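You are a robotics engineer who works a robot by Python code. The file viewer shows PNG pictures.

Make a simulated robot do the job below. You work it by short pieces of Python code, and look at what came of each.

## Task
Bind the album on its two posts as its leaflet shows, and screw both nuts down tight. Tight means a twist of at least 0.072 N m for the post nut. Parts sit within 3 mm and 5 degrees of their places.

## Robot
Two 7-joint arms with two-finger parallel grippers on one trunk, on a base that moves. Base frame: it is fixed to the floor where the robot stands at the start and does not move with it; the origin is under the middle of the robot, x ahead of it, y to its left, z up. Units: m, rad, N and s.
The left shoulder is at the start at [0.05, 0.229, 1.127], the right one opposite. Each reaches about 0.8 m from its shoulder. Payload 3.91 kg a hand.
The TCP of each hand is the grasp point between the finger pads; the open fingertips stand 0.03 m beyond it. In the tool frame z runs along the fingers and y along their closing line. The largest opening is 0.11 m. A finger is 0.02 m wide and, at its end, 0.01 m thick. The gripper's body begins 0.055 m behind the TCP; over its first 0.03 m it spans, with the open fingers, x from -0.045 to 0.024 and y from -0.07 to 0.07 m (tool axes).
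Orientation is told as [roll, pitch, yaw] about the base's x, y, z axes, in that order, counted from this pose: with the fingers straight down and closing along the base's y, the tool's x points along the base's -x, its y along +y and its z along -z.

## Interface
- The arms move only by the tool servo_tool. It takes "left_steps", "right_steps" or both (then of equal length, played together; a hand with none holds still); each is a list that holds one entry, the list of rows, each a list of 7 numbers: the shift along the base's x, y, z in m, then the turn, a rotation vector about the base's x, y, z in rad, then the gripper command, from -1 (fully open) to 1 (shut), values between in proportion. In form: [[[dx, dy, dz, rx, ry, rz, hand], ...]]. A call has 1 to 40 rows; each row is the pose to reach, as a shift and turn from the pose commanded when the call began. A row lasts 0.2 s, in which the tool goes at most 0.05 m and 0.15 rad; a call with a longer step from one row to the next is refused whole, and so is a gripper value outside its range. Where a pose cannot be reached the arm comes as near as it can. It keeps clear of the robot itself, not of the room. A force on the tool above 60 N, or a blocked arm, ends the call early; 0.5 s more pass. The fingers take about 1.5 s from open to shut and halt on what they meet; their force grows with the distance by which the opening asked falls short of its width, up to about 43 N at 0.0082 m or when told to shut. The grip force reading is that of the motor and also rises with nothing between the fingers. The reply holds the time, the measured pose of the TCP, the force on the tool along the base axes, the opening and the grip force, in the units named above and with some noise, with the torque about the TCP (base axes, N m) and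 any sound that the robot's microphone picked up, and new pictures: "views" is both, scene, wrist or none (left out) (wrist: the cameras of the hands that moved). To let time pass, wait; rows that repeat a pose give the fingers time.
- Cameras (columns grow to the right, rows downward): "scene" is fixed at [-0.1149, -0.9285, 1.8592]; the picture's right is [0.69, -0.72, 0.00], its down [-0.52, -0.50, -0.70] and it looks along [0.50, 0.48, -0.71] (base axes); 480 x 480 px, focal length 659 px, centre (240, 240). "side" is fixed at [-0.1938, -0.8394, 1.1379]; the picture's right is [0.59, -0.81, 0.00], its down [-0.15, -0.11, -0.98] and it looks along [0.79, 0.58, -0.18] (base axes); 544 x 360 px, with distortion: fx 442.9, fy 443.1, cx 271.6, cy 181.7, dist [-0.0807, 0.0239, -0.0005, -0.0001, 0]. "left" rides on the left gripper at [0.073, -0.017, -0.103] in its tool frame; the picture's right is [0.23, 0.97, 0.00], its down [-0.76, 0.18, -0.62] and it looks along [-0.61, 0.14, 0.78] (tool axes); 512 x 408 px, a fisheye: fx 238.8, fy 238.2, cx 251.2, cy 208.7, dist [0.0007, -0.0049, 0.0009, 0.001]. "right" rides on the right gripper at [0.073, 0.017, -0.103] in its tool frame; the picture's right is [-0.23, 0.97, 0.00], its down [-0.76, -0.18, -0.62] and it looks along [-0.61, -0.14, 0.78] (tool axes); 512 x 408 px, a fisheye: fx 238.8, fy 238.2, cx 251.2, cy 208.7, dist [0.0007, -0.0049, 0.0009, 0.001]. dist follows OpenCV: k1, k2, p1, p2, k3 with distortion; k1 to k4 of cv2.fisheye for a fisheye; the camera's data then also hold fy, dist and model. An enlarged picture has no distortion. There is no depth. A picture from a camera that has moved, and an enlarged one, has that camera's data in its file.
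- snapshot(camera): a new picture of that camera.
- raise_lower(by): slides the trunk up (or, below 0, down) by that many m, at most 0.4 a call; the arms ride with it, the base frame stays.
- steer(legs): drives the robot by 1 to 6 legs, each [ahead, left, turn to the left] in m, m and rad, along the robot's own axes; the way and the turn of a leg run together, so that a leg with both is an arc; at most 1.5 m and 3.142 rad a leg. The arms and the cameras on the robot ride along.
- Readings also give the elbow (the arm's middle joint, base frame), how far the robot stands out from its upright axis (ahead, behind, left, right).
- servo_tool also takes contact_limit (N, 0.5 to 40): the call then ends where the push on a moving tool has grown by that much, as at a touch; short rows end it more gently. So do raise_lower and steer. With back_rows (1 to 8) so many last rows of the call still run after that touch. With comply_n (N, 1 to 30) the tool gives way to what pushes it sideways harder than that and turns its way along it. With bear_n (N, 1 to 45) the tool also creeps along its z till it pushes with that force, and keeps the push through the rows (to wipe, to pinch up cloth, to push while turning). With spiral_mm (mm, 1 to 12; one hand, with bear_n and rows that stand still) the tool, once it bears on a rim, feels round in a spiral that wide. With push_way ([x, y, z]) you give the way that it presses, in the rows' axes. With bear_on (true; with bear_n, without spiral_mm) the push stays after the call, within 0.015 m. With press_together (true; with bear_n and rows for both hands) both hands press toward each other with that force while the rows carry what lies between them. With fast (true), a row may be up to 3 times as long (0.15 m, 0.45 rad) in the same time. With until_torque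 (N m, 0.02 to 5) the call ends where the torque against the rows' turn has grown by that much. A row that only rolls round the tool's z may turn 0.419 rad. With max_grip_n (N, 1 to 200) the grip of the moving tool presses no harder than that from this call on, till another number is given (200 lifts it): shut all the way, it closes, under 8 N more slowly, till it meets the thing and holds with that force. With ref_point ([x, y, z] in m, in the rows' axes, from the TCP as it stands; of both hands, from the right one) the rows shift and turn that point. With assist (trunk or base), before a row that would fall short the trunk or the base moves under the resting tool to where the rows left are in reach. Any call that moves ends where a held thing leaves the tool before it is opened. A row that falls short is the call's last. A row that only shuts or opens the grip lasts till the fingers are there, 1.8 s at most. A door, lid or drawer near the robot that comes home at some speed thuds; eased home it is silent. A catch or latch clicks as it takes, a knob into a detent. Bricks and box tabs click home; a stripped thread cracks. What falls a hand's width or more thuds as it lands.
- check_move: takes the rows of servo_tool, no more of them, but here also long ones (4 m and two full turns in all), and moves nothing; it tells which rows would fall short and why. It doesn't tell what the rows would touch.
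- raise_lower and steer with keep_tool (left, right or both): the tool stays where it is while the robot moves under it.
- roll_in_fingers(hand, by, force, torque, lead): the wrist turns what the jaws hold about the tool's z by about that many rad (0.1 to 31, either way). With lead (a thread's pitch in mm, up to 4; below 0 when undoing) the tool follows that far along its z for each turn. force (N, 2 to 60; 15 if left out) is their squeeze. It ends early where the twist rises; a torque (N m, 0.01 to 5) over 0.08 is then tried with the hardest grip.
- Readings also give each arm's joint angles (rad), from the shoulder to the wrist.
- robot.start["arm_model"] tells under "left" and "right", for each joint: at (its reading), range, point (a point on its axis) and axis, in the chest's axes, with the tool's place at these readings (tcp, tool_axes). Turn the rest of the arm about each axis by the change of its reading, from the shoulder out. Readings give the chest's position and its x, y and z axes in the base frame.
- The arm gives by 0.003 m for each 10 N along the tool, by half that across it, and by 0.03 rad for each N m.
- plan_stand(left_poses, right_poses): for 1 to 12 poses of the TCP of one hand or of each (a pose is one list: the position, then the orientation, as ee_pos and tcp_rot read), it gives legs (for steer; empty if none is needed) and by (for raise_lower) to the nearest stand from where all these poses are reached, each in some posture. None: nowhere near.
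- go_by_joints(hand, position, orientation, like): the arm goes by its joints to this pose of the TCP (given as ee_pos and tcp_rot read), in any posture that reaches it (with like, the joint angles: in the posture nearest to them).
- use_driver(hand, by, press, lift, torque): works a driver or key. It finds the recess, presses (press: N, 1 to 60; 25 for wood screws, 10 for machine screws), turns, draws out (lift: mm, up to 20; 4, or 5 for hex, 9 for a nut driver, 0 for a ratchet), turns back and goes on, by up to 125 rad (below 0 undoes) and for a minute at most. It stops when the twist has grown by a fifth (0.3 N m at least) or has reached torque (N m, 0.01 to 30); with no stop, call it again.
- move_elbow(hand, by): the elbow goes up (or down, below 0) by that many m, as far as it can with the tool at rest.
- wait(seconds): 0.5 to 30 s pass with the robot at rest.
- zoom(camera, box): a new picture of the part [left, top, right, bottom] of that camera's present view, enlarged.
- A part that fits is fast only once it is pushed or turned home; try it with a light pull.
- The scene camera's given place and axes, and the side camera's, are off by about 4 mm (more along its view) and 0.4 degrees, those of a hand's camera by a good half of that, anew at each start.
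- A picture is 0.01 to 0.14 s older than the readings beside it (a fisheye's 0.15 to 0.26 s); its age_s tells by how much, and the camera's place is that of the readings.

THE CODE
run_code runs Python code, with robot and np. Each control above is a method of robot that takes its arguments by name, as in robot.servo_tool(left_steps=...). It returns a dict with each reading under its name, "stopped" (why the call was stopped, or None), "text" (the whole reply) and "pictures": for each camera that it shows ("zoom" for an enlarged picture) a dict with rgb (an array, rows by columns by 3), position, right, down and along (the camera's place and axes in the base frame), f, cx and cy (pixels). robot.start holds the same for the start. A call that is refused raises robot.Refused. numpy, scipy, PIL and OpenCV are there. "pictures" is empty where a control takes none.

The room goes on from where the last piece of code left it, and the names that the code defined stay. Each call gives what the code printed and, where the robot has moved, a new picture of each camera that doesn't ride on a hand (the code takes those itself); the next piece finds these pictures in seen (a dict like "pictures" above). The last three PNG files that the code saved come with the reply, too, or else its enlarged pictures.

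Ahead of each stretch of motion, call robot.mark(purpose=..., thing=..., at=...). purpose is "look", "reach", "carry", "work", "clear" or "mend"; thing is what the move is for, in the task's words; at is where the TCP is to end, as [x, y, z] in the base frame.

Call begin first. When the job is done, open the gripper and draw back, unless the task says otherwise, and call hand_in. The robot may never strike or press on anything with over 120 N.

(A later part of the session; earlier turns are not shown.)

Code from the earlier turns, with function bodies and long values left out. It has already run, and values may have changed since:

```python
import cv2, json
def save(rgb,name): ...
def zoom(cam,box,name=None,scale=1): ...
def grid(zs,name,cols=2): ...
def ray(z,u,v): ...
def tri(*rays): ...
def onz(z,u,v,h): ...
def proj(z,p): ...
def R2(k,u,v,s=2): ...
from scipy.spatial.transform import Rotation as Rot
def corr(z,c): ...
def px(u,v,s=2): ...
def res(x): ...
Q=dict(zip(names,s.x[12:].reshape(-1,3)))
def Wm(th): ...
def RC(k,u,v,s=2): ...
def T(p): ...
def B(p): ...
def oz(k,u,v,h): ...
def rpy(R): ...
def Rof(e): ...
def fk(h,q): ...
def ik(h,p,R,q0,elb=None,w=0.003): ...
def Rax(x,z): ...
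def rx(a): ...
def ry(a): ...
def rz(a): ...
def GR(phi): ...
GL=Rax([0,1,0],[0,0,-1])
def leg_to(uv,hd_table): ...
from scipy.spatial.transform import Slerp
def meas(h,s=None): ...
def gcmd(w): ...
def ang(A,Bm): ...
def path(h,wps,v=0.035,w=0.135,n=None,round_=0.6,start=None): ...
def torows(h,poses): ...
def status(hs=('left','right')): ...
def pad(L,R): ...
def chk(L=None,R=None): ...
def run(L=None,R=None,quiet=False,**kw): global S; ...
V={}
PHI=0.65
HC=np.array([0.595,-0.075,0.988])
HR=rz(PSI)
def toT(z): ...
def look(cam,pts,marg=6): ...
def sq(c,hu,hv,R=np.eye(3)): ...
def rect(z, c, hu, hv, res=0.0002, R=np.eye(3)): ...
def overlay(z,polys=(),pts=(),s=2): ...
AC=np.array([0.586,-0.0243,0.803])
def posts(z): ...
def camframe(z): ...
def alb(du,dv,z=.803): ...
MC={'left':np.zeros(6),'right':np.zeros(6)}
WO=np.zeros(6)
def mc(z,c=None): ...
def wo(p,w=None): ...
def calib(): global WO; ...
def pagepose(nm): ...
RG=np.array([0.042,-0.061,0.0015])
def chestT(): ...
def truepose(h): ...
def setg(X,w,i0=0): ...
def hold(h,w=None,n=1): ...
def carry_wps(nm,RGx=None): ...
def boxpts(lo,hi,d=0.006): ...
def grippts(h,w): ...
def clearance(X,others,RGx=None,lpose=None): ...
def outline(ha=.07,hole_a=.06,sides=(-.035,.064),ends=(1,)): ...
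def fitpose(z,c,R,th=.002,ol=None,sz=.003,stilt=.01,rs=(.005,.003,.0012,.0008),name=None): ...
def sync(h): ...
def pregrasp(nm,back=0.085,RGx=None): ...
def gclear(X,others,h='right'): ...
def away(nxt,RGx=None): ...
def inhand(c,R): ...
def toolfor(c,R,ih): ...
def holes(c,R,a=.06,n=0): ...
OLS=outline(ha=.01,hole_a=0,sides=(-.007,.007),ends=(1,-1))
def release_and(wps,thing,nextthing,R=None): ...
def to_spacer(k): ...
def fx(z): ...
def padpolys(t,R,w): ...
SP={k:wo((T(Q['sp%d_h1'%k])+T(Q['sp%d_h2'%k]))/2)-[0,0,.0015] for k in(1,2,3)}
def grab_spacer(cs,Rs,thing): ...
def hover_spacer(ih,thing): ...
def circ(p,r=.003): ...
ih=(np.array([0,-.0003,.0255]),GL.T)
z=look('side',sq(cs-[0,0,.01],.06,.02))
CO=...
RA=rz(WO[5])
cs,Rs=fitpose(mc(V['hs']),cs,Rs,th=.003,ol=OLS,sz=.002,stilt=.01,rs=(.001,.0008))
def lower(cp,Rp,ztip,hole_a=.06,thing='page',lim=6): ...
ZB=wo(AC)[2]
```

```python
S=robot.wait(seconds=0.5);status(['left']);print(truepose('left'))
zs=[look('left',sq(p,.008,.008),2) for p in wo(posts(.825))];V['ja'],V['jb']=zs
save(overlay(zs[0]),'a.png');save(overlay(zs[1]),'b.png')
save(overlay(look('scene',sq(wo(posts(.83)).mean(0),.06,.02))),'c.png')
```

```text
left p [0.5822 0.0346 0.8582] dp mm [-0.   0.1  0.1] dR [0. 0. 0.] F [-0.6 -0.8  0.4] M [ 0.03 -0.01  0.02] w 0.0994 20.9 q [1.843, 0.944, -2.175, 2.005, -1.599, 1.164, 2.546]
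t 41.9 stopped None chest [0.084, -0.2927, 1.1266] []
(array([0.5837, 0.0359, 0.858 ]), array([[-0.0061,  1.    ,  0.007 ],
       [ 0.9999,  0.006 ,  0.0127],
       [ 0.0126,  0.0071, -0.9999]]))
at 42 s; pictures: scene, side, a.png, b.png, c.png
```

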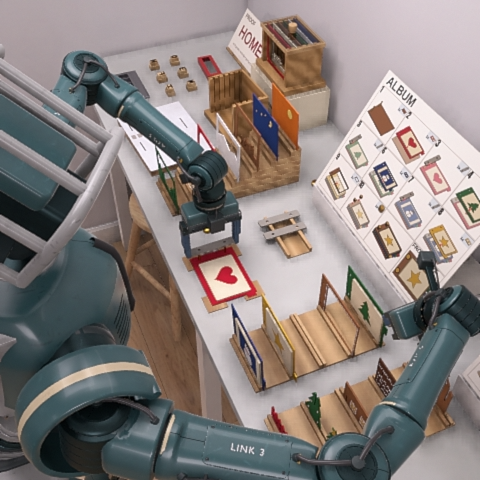

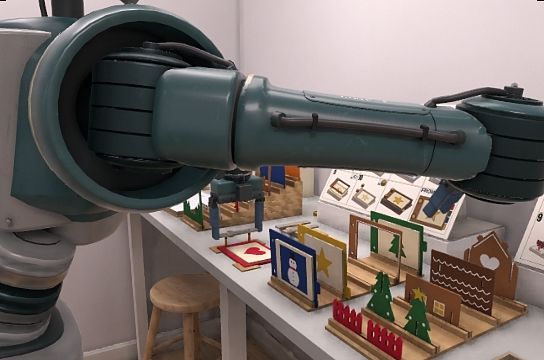

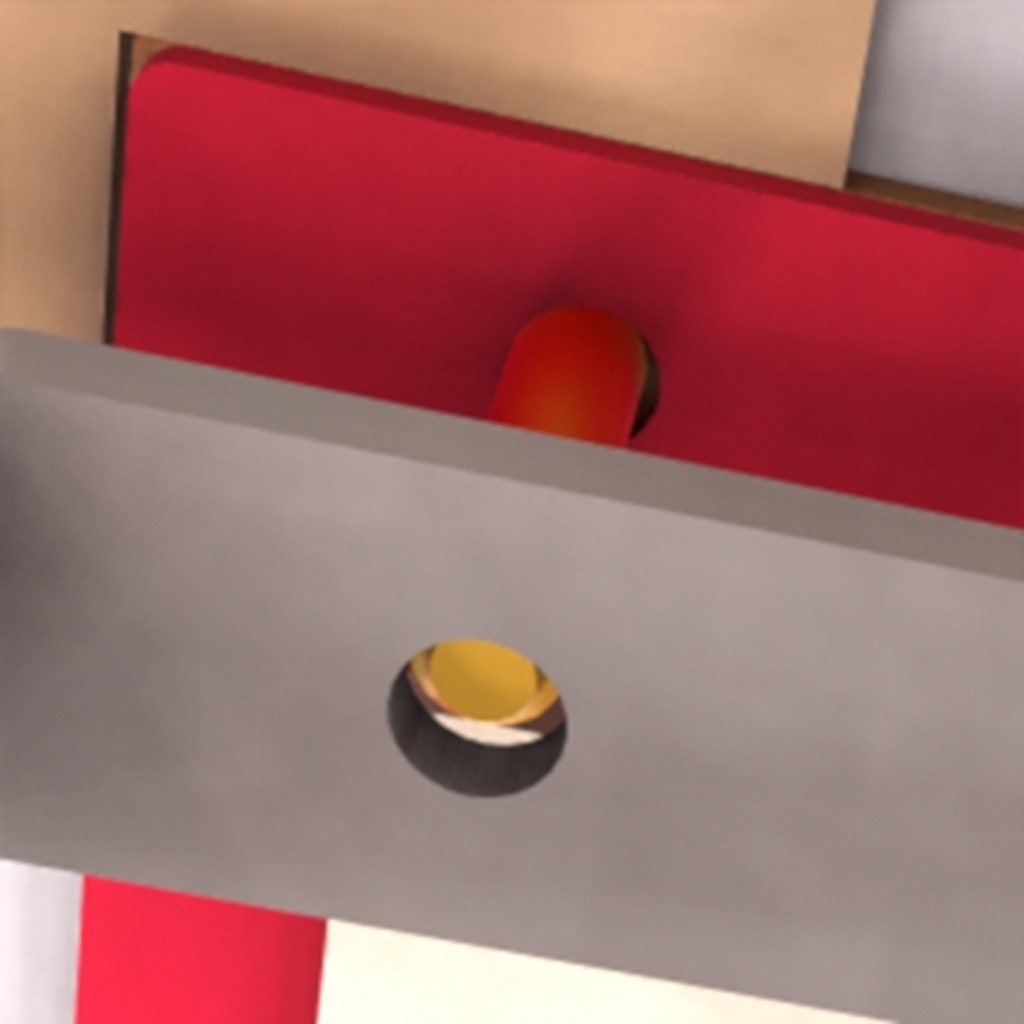

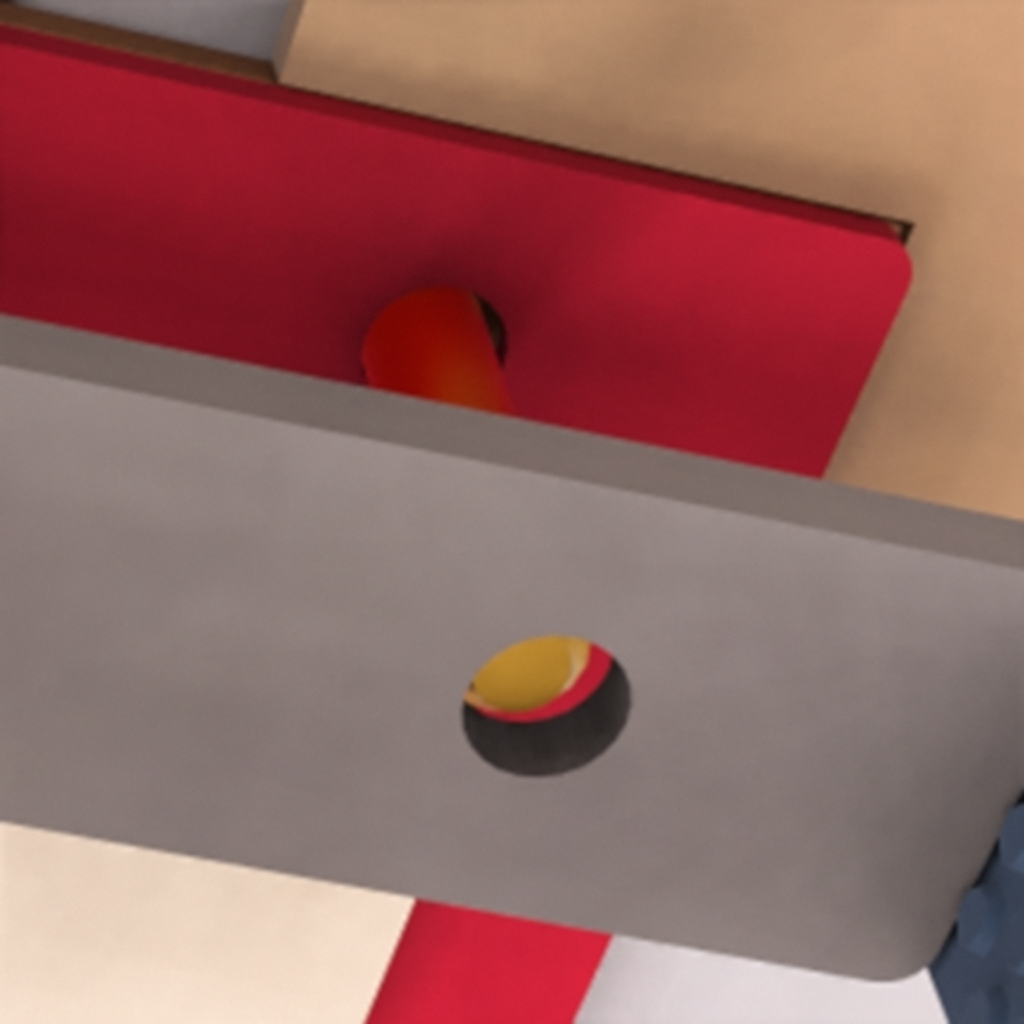

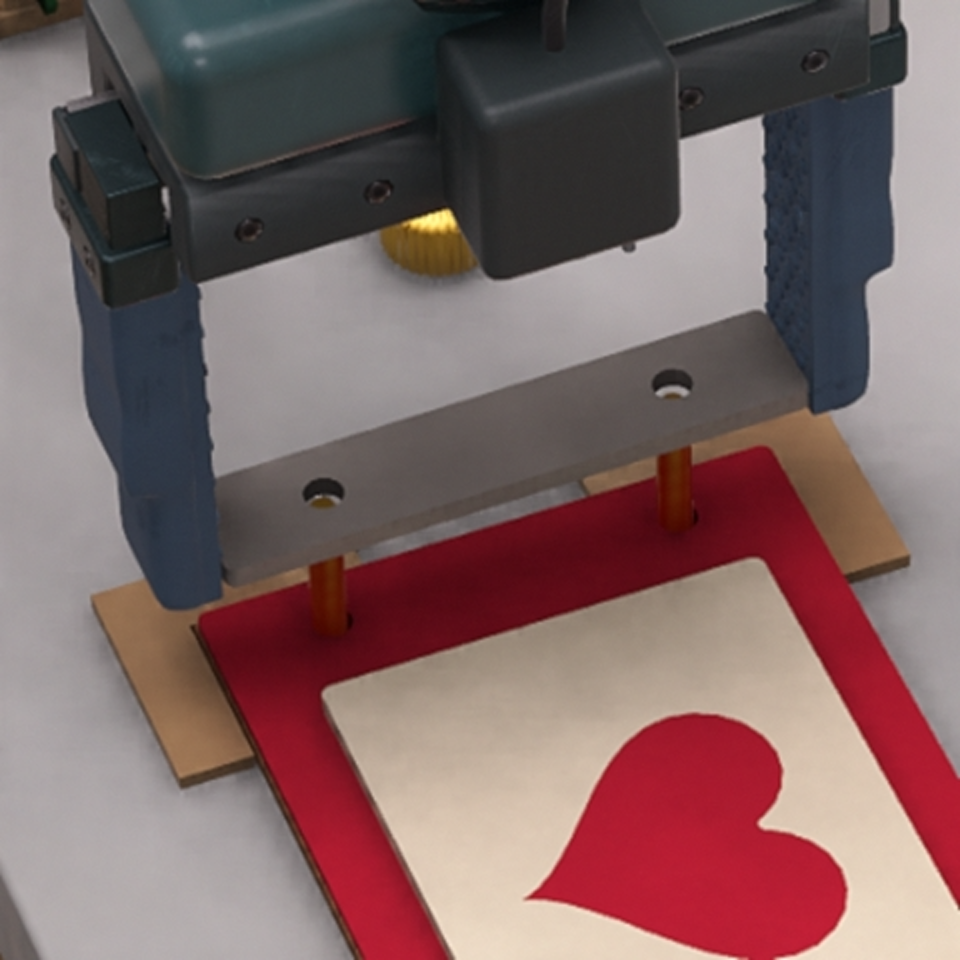

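```python
p,R0=sync('left')
R1=rz(-0.008)@rx(-0.006)@R0;t1=p+[-0.0003,-0.0005,-0.0005];t2=t1*[1,1,0]+[0,0,ZB+.003+.03]
X=[(t1+(t2-t1)*i/6,R1,0.0) for i in range(7)]
robot.mark(purpose='carry',thing='first spacer',at=list(B(t2)))
run(X,contact_limit=10)
tl,Rl=truepose('left');print(tl,'off',(tl-t2)*1e3,Rot.from_matrix(Rl@GL.T).as_rotvec())
zs=[look('left',sq(p,.008,.008),2) for p in wo(posts(.82))]
grid(zs,'b.png');save(overlay(look('side',sq(wo(AC)+[0,0,.01],.06,.08))),'c.png')
```

```text
left p [0.5838 0.0344 0.8495] dp mm [0. 0. 0.] dR [0. 0. 0.] F [ 0.1 -0.1 -0.6] M [-0.01  0.03 -0.03] w 0.0994 21.1 q [1.822, 0.939, -2.176, 1.995, -1.607, 1.154, 2.534]
right p [ 0.7867 -0.3632  0.9634] dp mm [ 1.4  0.  -0.4] dR [ 0.003  0.001 -0.003] F [-0.   0.3 -0.5] M [-0.01 -0.02  0.  ] w 0.0281 0.1 q [1.436, 0.674, -1.374, 1.215, -1.173, 1.251, -1.084]
t 43.5 stopped stopped in row 6 (left hand): the force on the tool changed by as much as was asked; the commanded pose now lies on the row's line, as far along as the tool got chest [0.084, -0.2927, 1.1266] ["left joints allow a turn about the tool's z of: [5.411, -0.349]", "stopped in row 6 (left hand): the force on the tool changed by as much as was asked; the commanded pose now lies on the row's line, as far along as the tool got"]
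[0.5842 0.0346 0.8505] off [ 0.7363 -0.7207 15.4093] [ 0.0126 -0.0027 -0.0043]
at 43 s; pictures: scene, side, b.png, c.png
```

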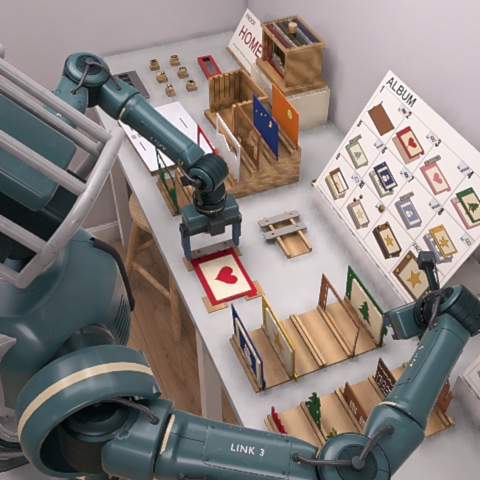

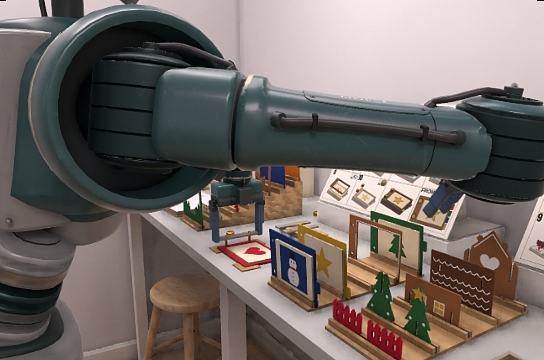

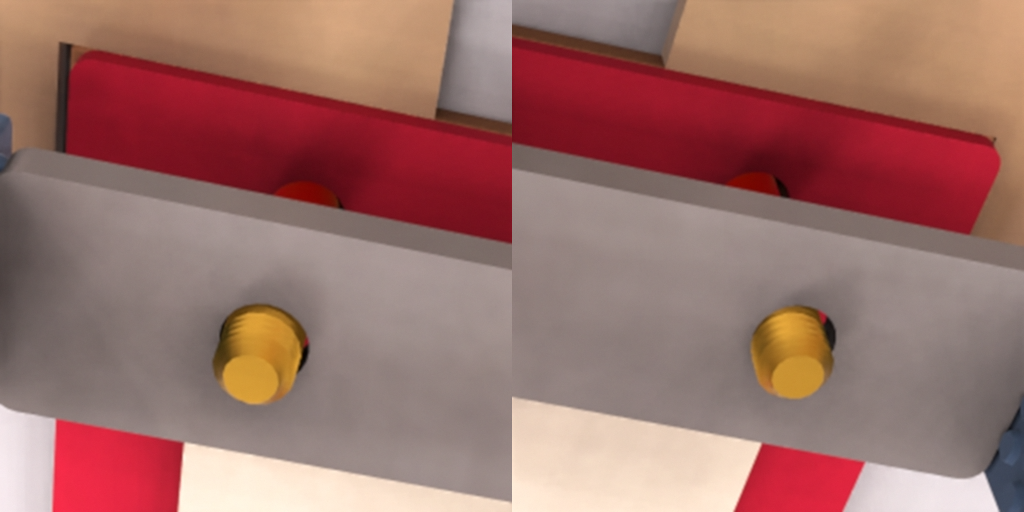

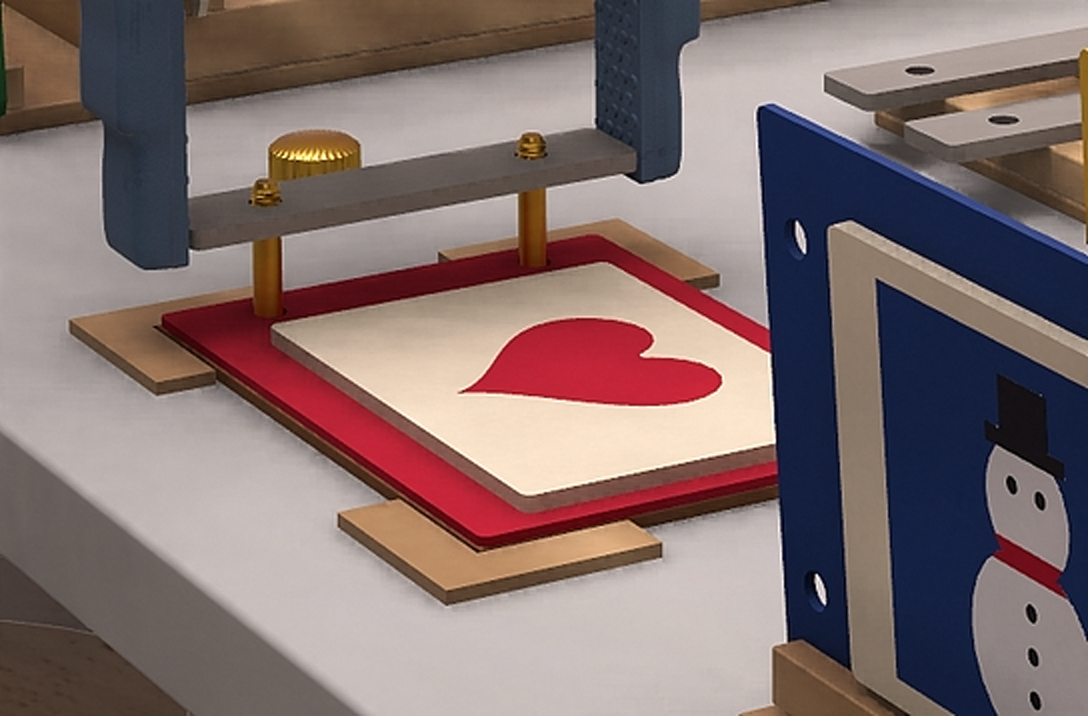

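```python
p,R0=sync('left')
R1=rx(-0.006)@R0;t1=p+[-0.0011,0,-0.0005];t2=t1*[1,1,0]+[0,0,ZB+.003+.03]
X=[(t1+(t2-t1)*i/4,R1,0.0) for i in range(1,5)]
run(X,contact_limit=10,comply_n=2)
tl,Rl=truepose('left');print(tl,'off',(tl-t2)*1e3,Rot.from_matrix(Rl@GL.T).as_rotvec())
zs=[look('left',sq(p,.008,.008),2) for p in wo(posts(.82))]
grid(zs,'b.png');save(overlay(look('side',sq(wo(AC)+[0,0,.01],.06,.08))),'c.png')
```

```text
left p [0.583  0.0349 0.8347] dp mm [-0.   0.3 -0.4] dR [-0.007 -0.003  0.   ] F [-0.9 -0.1 -0.3] M [ 0.01 -0.02 -0.01] w 0.0994 21.0 q [1.784, 0.939, -2.183, 1.984, -1.641, 1.114, 2.539]
right p [ 0.7867 -0.3631  0.9634] dp mm [ 1.4  0.1 -0.4] dR [ 0.003  0.001 -0.003] F [-0.8  0.8 -0.7] M [-0.01  0.04  0.  ] w 0.0281 0.1 q [1.436, 0.674, -1.374, 1.215, -1.173, 1.251, -1.084]
t 44.7 stopped None chest [0.084, -0.2927, 1.1266] ["left joints allow a turn about the tool's z of: [5.411, -0.349]"]
[0.5823 0.0358 0.8343] off [-0.7781  1.1796 -0.8349] [ 0.0013 -0.0049 -0.0031]
at 45 s; pictures: scene, side, b.png, c.png
```

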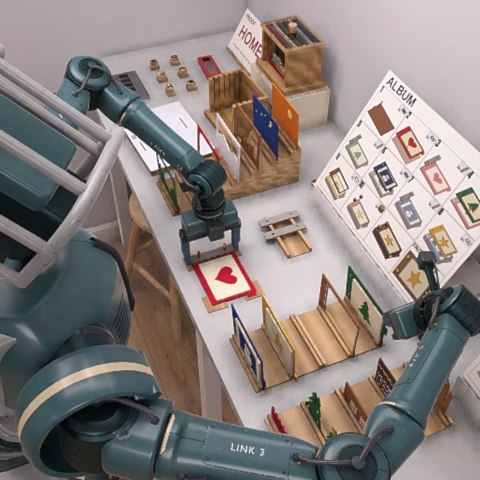

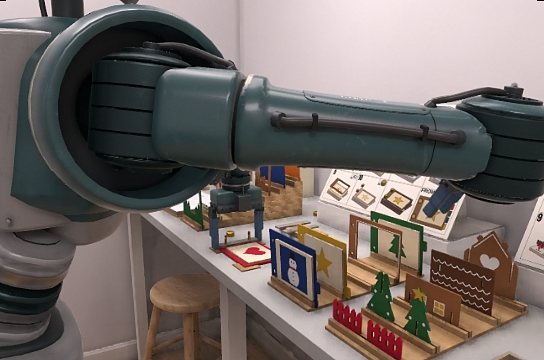

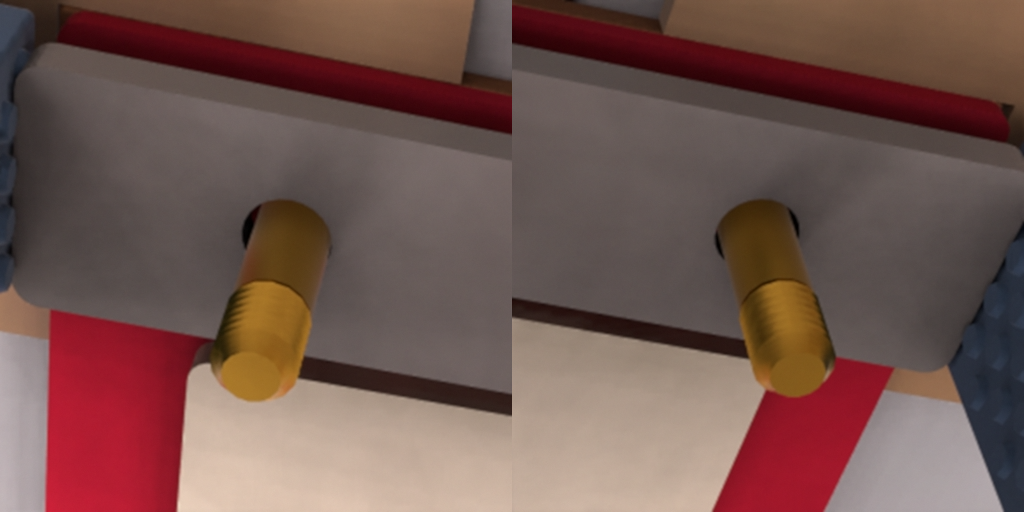

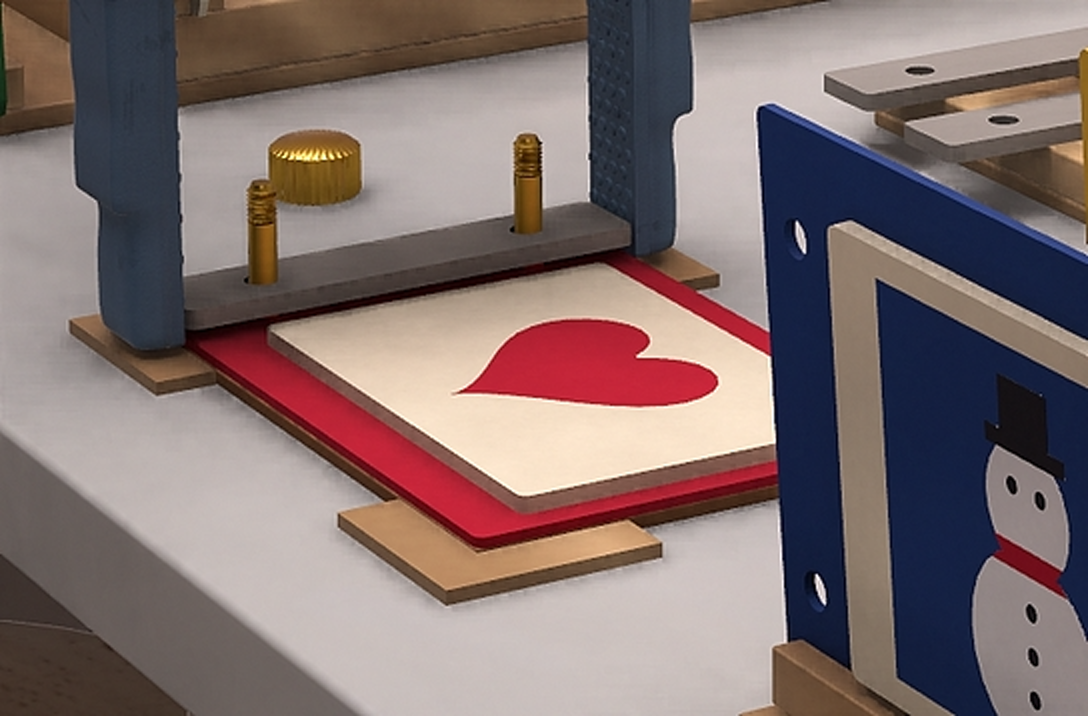

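```python
def fixp(p):
    d=p-AC
    if abs(abs(d[0])-.063)<1e-6 and abs(abs(d[1])-.083)<1e-6: return p+np.array([np.sign(d[0]),np.sign(d[1]),0])*.0004
    return p
CO=[(k,fixp(p),uv,sg*(2.5 if k.startswith('hs') else 1)) for k,p,uv,sg in CO]
calib();print(wo(posts(.833)))
WO=np.array([-.0028,-.0011,-.0010,0,0,.002]);RA=rz(-0.001)
c,Rp=pagepose('gr')
z=look('right',[c+Rp@[.05,a,0] for a in(-.07,.03)],12)
save(overlay(mc(z),[[c+Rp@np.array([.05,a,n]) for a,n in((-.07,-.001),(-.07,.001),(.07,.001),(.07,-.001))]]),'a.png')
LG=np.array([0,0.008,0.026])
WAIT=HC+[.004,.0015,-.001]+HR@LG+[0,0,0.03]
def back_and_pinch(nm,thing,nextthing,RGx=None):
    p,R0=sync('left')
    robot.mark(purpose='clear',thing=thing,at=list(B(p)))
    run([(p,R0,0.11)],quiet=True)
    XL=path('left',[(p*[1,1,0]+[0,0,0.88],R0,None,.6),(WAIT,HR@GL,None)])
    sync('right');pre,pg,Rt=pregrasp(nm,RGx=RGx)
    XR=path('right',[(pg,Rt,None)],n=len(XL))
    robot.mark(purpose='reach',thing=nextthing,at=list(B(pg)))
    run(XL,XR+[(pg,Rt,0.0)])
    print('right off',(truepose('right')[0]-pg)*1e3)
    save(overlay(look('side',sq(wo(AC)+[0,0,.01],.06,.08))),'c.png')
    save(cv2.resize(robot.snapshot(camera='right')['pictures']['right']['rgb'],None,fx=1.5,fy=1.5),'b.png')
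back_and_pinch('gr','first spacer','green tree page')
Y=path('right',carry_wps('gr'));print(clearance(Y,['blue','yel','br']));chk(None,Y)
```

```text
MC {'left': array([ 0.0025, -0.002 , -0.0009, -0.0026, -0.0008,  0.0038]), 'right': array([ 0.0008, -0.0006, -0.0027,  0.0008,  0.0019,  0.0005])} WO [-0.0027 -0.0016 -0.0001 -0.0035  0.0017  0.0036] rms 1.0659195667165446
[[0.5532 0.0341 0.8328]
 [0.6132 0.0343 0.8326]]
left p [ 0.6005 -0.0662  1.0433] dp mm [-0.1 -0.6  0.3] dR [-0.001 -0.003  0.001] F [ 0.1 -0.4  1.1] M [-0.01 -0.   -0.01] w 0.1099 0.0 q [2.11, 0.684, -1.883, 1.89, -1.169, 1.485, 2.443]
right p [ 0.7889 -0.3128  0.8985] dp mm [ 0.6 -0.3  1.6] dR [ 0.002 -0.003 -0.001] F [0.2 0.2 0.7] M [ 0.02  0.03 -0.02] w 0.0051 25.6 q [1.342, 0.552, -1.414, 1.162, -1.236, 1.114, -1.08]
t 49.2 stopped None chest [0.084, -0.2924, 1.1269] ["left joints allow a turn about the tool's z of: [5.411, -0.873]", "right joints allow a turn about the tool's z of: [4.538, -1.92]"]
right off [-0.2627  0.2027  1.5961]
[[ 52  52  53  53  49  36  21  19  30  45  62  63  59  62  69  77  82  82  83  85]
 [ 36  38  43  59  82  86  83  79  74  72  72  75  66  54  46  39  29  25  28  32]
 [184 177 165 156 151 143 131 117 102  87  73  60  47  36  26  18  20  21  21  21]
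 [222 222 219 221 224 215 203 192 182 172 162 153 144 135 126 106  82  60  51  50]]
check: 20 every row is in reach
at 49 s; pictures: scene, side, a.png, c.png, b.png
```

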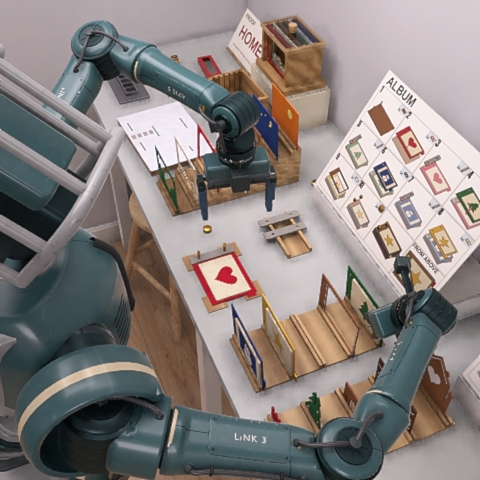

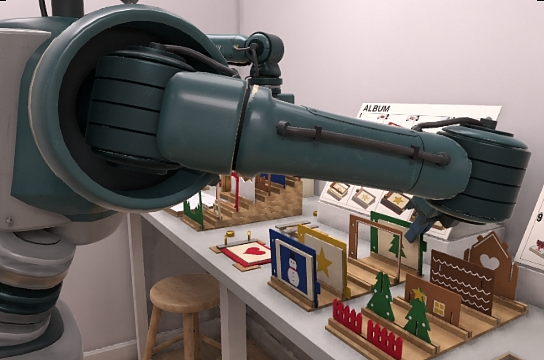

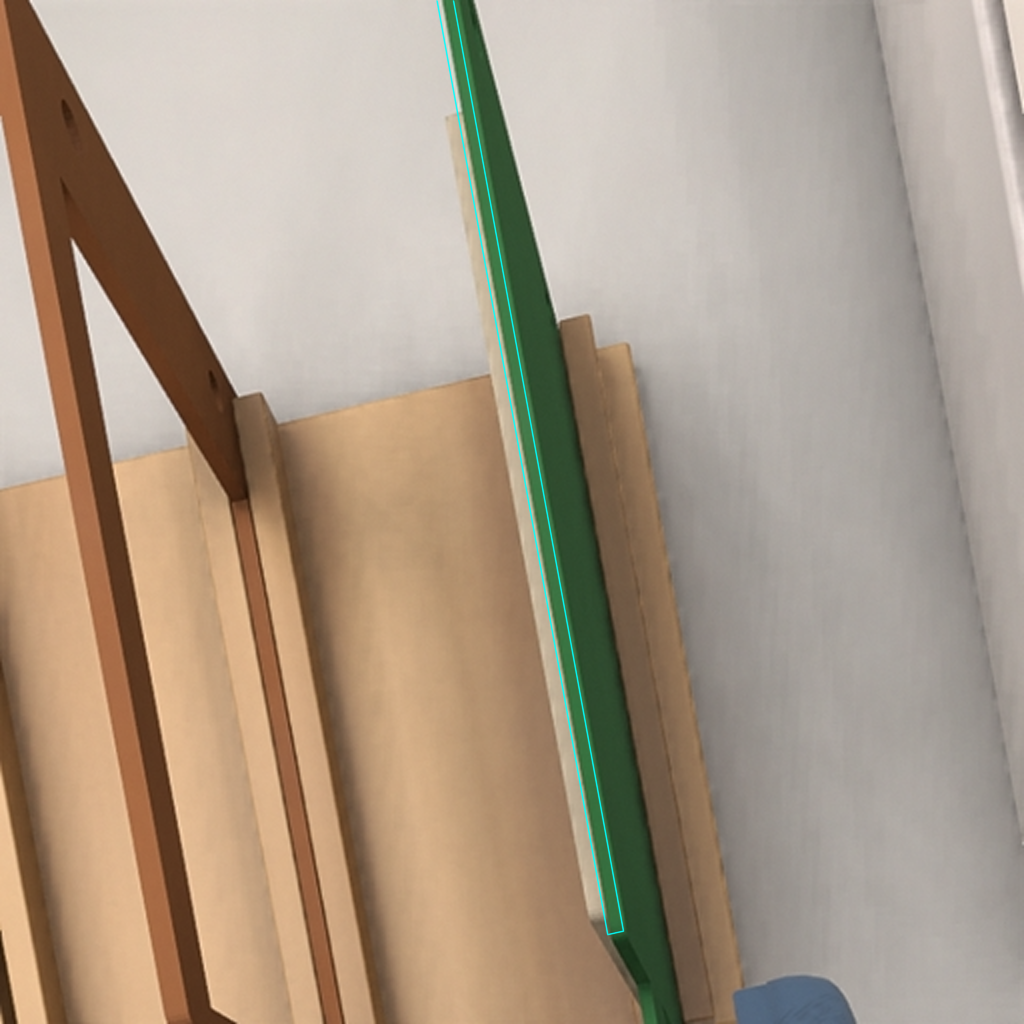

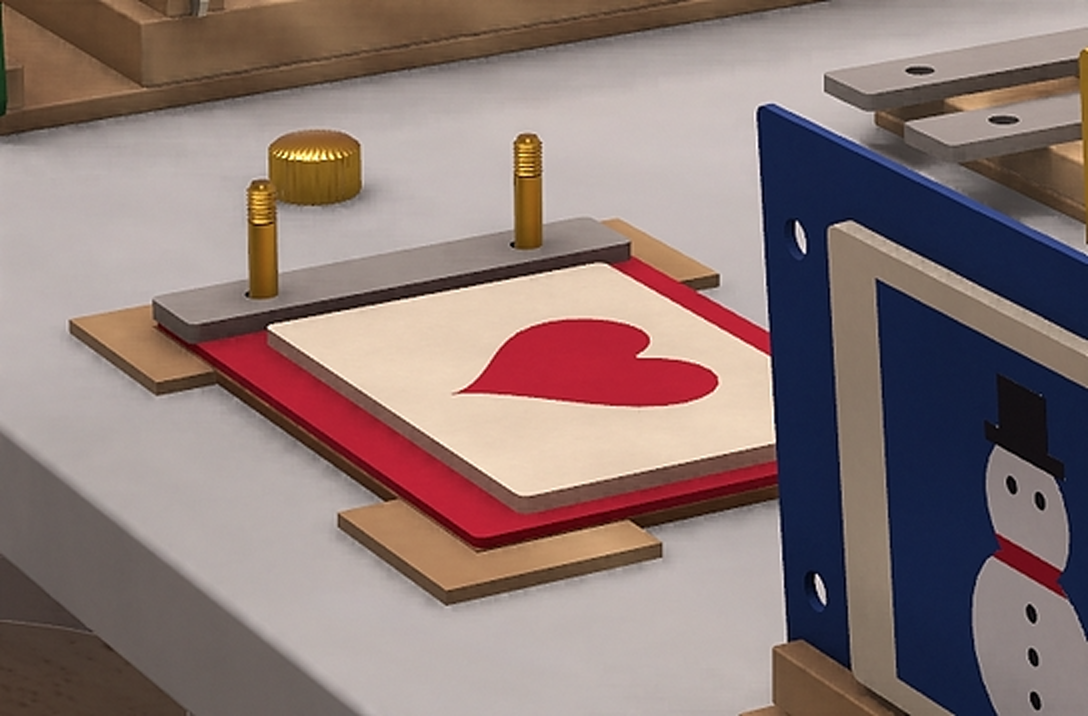

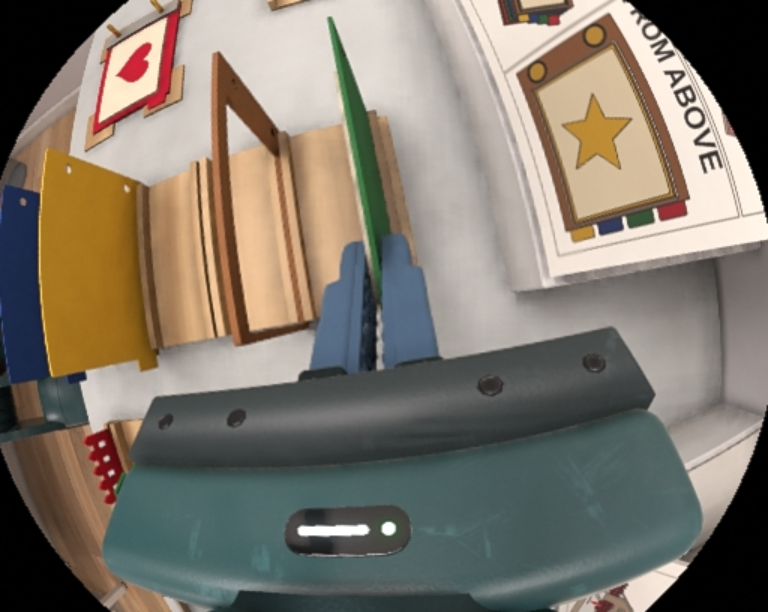

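```python
MC['left']=np.array([0.0017,-0.0011,-0.0003,-0.0033,0.0022,0.0079])
def carry_wps(nm,RGx=None):
    RGx=RG if RGx is None else RGx
    c,Rp=pagepose(nm)
    sl=Slerp([0,1],Rot.from_matrix([Rp,HR]));H2=HC+[.003,.001,-.001]
    up=c+Rp[:,0]*0.03
    top=np.array([up[0],up[1]+0.005,0.98])
    mid=np.array([0.35*up[0]+0.65*HC[0],-0.175,0.992])
    pp=[(up,Rp,.6),(top,sl(0.06).as_matrix(),1),(mid,sl(0.85).as_matrix(),1),(0.5*(mid+H2)*[1,1,0]+[0,0,H2[2]],HR,1),(H2,HR,1)]
    return [(cc+RR@RGx,RR@GR(PHI),None,k) for cc,RR,k in pp]
def present(nm,thing,RGx=None,th=.002):
    RGx=RG if RGx is None else RGx
    Y=path('right',carry_wps(nm,RGx))
    robot.mark(purpose='carry',thing=thing,at=list(B(Y[-1][0])))
    run(None,Y+[Y[-1]]*2)
    tr,Rr=truepose('right');Rp=Rr@GR(PHI).T;cp=tr-Rp@RGx;print('expected',cp,Rot.from_matrix(Rp).as_rotvec())
    z=look('left',sq(cp,.055,.075,HR))
    return fitpose(mc(z),cp,Rp,th=th,sz=.001,stilt=.005,rs=(.003,.0026,.0012,.0008),name='a.png')
cp,Rp=present('gr','green tree page')
```

```text
left p [ 0.6005 -0.0663  1.0434] dp mm [-0.1 -0.7  0.4] dR [-0.001 -0.003  0.001] F [-0.5 -0.5  0.6] M [0.01 0.02 0.  ] w 0.1099 0.1 q [2.112, 0.684, -1.883, 1.89, -1.168, 1.485, 2.442]
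right p [ 0.6286 -0.1441  0.9907] dp mm [ 1.6 -2.   2.2] dR [0.002 0.001 0.004] F [-0.5 -0.   0.2] M [-0.02  0.    0.  ] w 0.0051 25.1 q [1.164, 0.223, -1.292, 1.058, -0.426, 1.456, -0.042]
t 53.7 stopped None chest [0.0845, -0.2915, 1.126] ["right joints allow a turn about the tool's z of: [3.665, -3.142]"]
expected [ 0.5988 -0.075   0.9881] [ 0.0007  0.0045 -0.1997]
fit [ 0.6023 -0.0774  0.9895] rot [-0.0002  0.0051 -0.121 ] inl 71 / 112 med 0.6
at 54 s; pictures: scene, side, a.png
```

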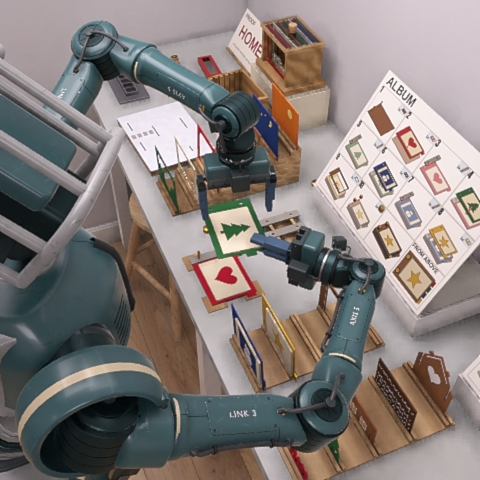

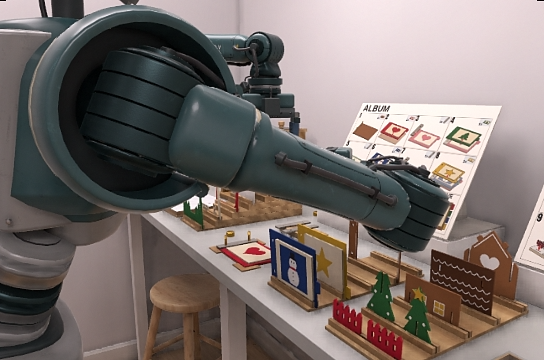

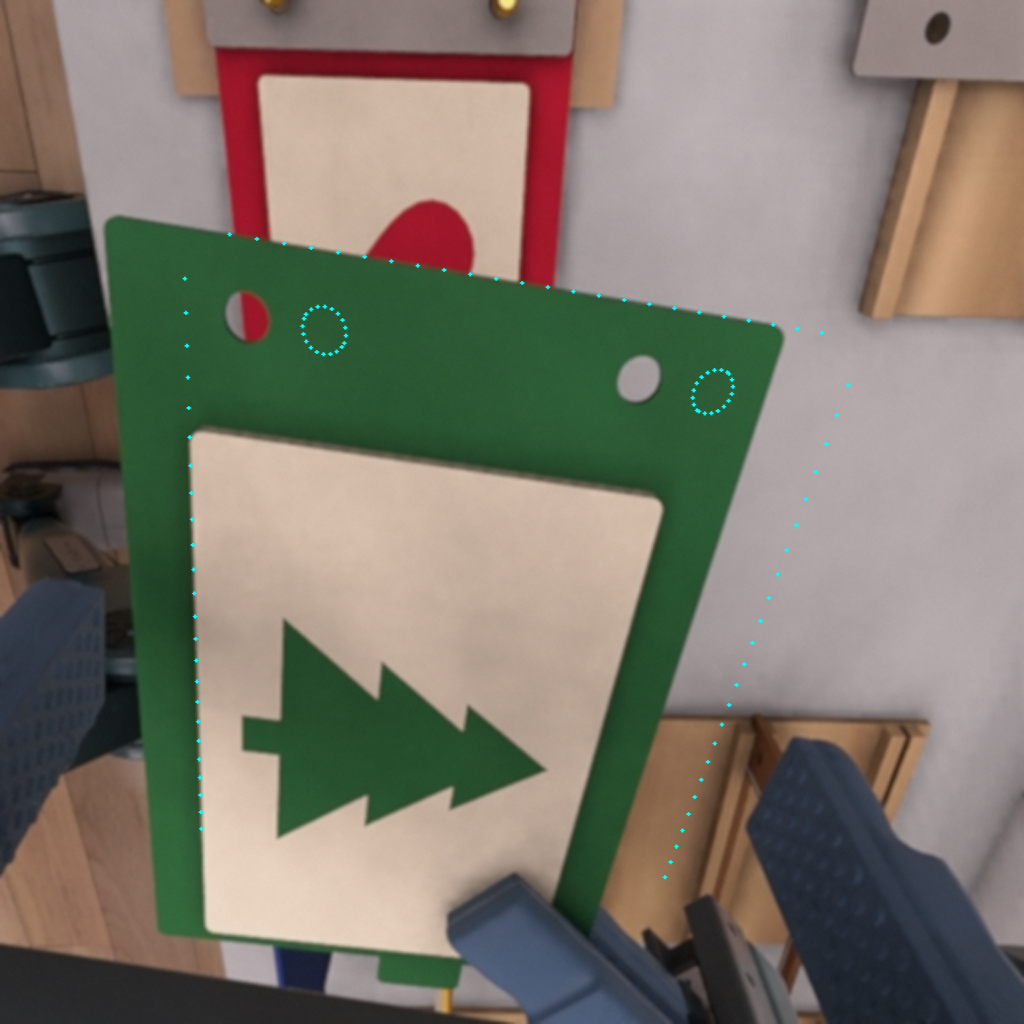

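```python
def from_holes(z,h1,h2,zt,a=.06,s=2,th=.002):
    p1=onz(z,*px(*h1,s),zt);p2=onz(z,*px(*h2,s),zt);d=p2-p1;print('spacing',np.linalg.norm(d))
    R=rz(np.arctan2(d[1],d[0]));return (p1+p2)/2-R@[0,a,th/2],R
tr,Rr=truepose('right');Rp=Rr@GR(PHI).T;cp=tr-Rp@RG
z=mc(look('left',sq(cp,.055,.075,HR)))
cp,Rp=from_holes(z,(247,317),(638,379),cp[2]+.001)
cp,Rp=fitpose(z,cp,Rp,sz=.001,stilt=.005,rs=(.0015,.0012,.0008),name='a.png')
z=look('scene',sq([.67,-.25,.85],.15,.08))
save(overlay(z,[],[T(Q[k]) for k in('rack_nr','rack_nl','rack_fr','br_tl','br_tr','br_br','yel_tl','yel_tr','blue_tl','blue_tr')]),'b.png')
```

```text
spacing 0.059512695775251145
fit [ 0.5907 -0.0762  0.9876] rot [ 0.0015 -0.0007 -0.1212] inl 109 / 112 med 0.2
at 54 s; pictures: a.png, b.png
```

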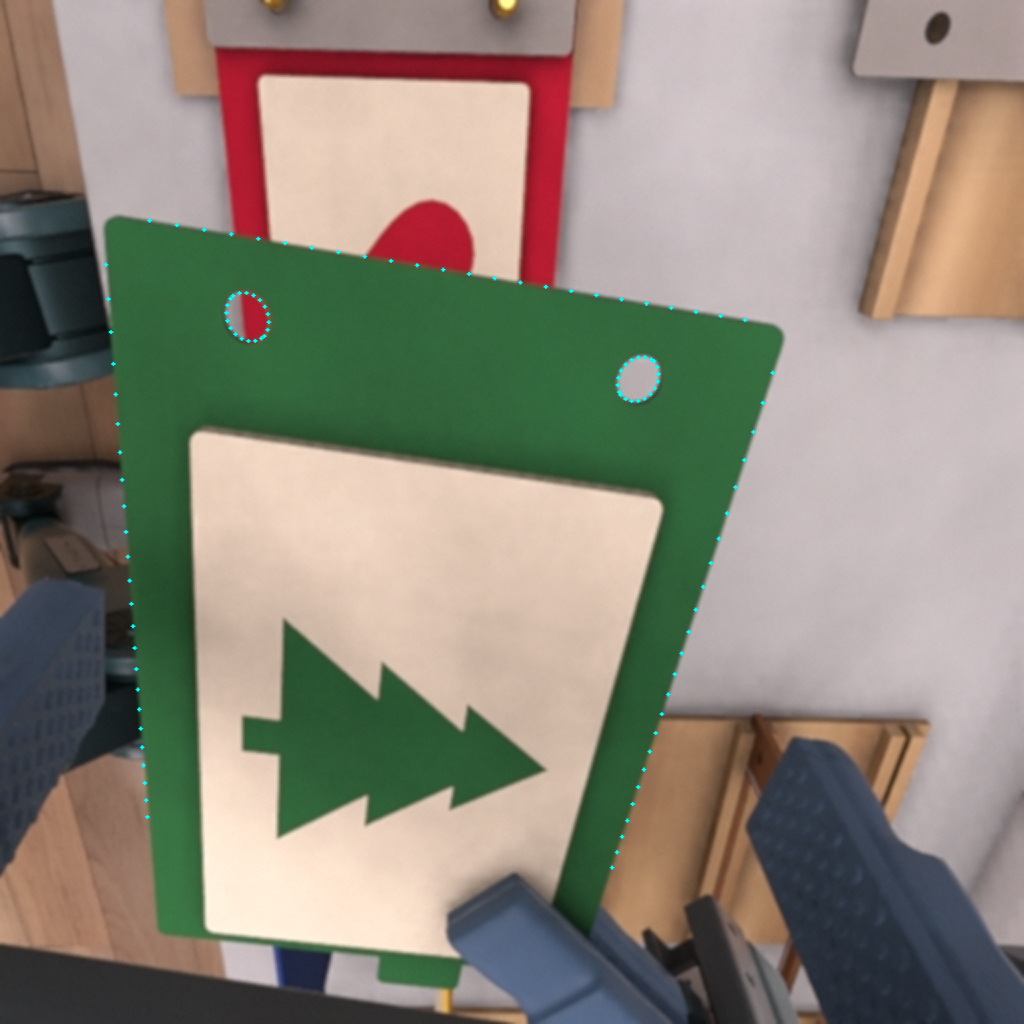

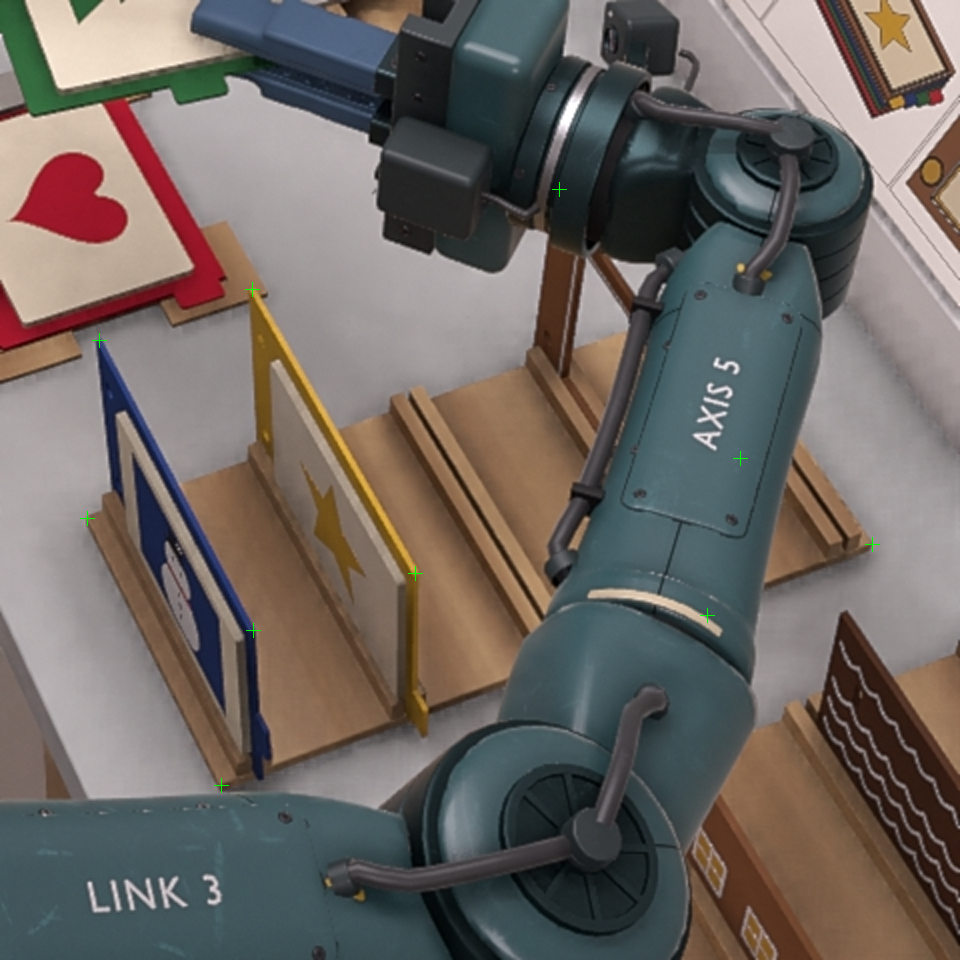

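```python
def take(cp,Rp,thing,th=.002):
    sync('left');Rp=rz(Rot.from_matrix(Rp).as_rotvec()[2]);tg=cp+Rp@LG
    X=path('left',[(tg+[0,0,.016],Rp@GL,None),(tg,Rp@GL,None)],v=0.012,round_=0.3)
    robot.mark(purpose='reach',thing=thing,at=list(B(tg)))
    run(X+[(tg,Rp@GL,0.11),(tg,Rp@GL,0.0)],max_grip_n=22)
    z=look('left',sq(cp,.06,.075,Rp));c,R=fitpose(mc(z),cp,Rp,th=th,sz=.001,stilt=.003,rs=(.002,.0012,.0008),name='a.png')
    ih=inhand(c,R);print('in hand',ih[0],Rot.from_matrix(GL@ih[1]).as_rotvec())
    z=look('right',np.vstack([sq(cp,.055,.075,HR)[[0,2,3]],tg+HR@[.06,0,0]]));save(z['rgb'],'b.png')
    return ih
ih=take(cp,Rp,'green tree page')
XR=away('blue');print(gclear(XR,['blue','yel','br']));chk(None,XR)
```

```text
left p [ 0.5911 -0.0688  1.0129] dp mm [-0.7 -0.6 -0.7] dR [ 0.    -0.005  0.002] F [0.9 1.2 0.1] M [-0.02 -0.02  0.05] w 0.0991 20.6 q [2.075, 0.695, -1.92, 1.958, -1.225, 1.417, 2.571]
right p [ 0.6282 -0.1444  0.9908] dp mm [ 1.1 -2.3  2.3] dR [0.002 0.001 0.008] F [-1.6 -2.  -0.3] M [-0.02 -0.02  0.12] w 0.0051 25.0 q [1.166, 0.222, -1.292, 1.056, -0.426, 1.461, -0.044]
t 56.2 stopped None chest [0.0844, -0.2915, 1.126] ["left joints allow a turn about the tool's z of: [5.585, -0.698]"]
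fit [ 0.59   -0.0775  0.9871] rot [ 0.0011 -0.0004 -0.1165] inl 107 / 112 med 0.25
in hand [-0.008  -0.      0.0249] [-0.0011  0.0046  0.0019]
[29, 26, 23, 23, 26, 33, 41, 45, 40, 36, 33, 31, 32, 34, 37, 34, 36, 38]
check: 18 every row is in reach
at 56 s; pictures: scene, side, a.png, b.png
```

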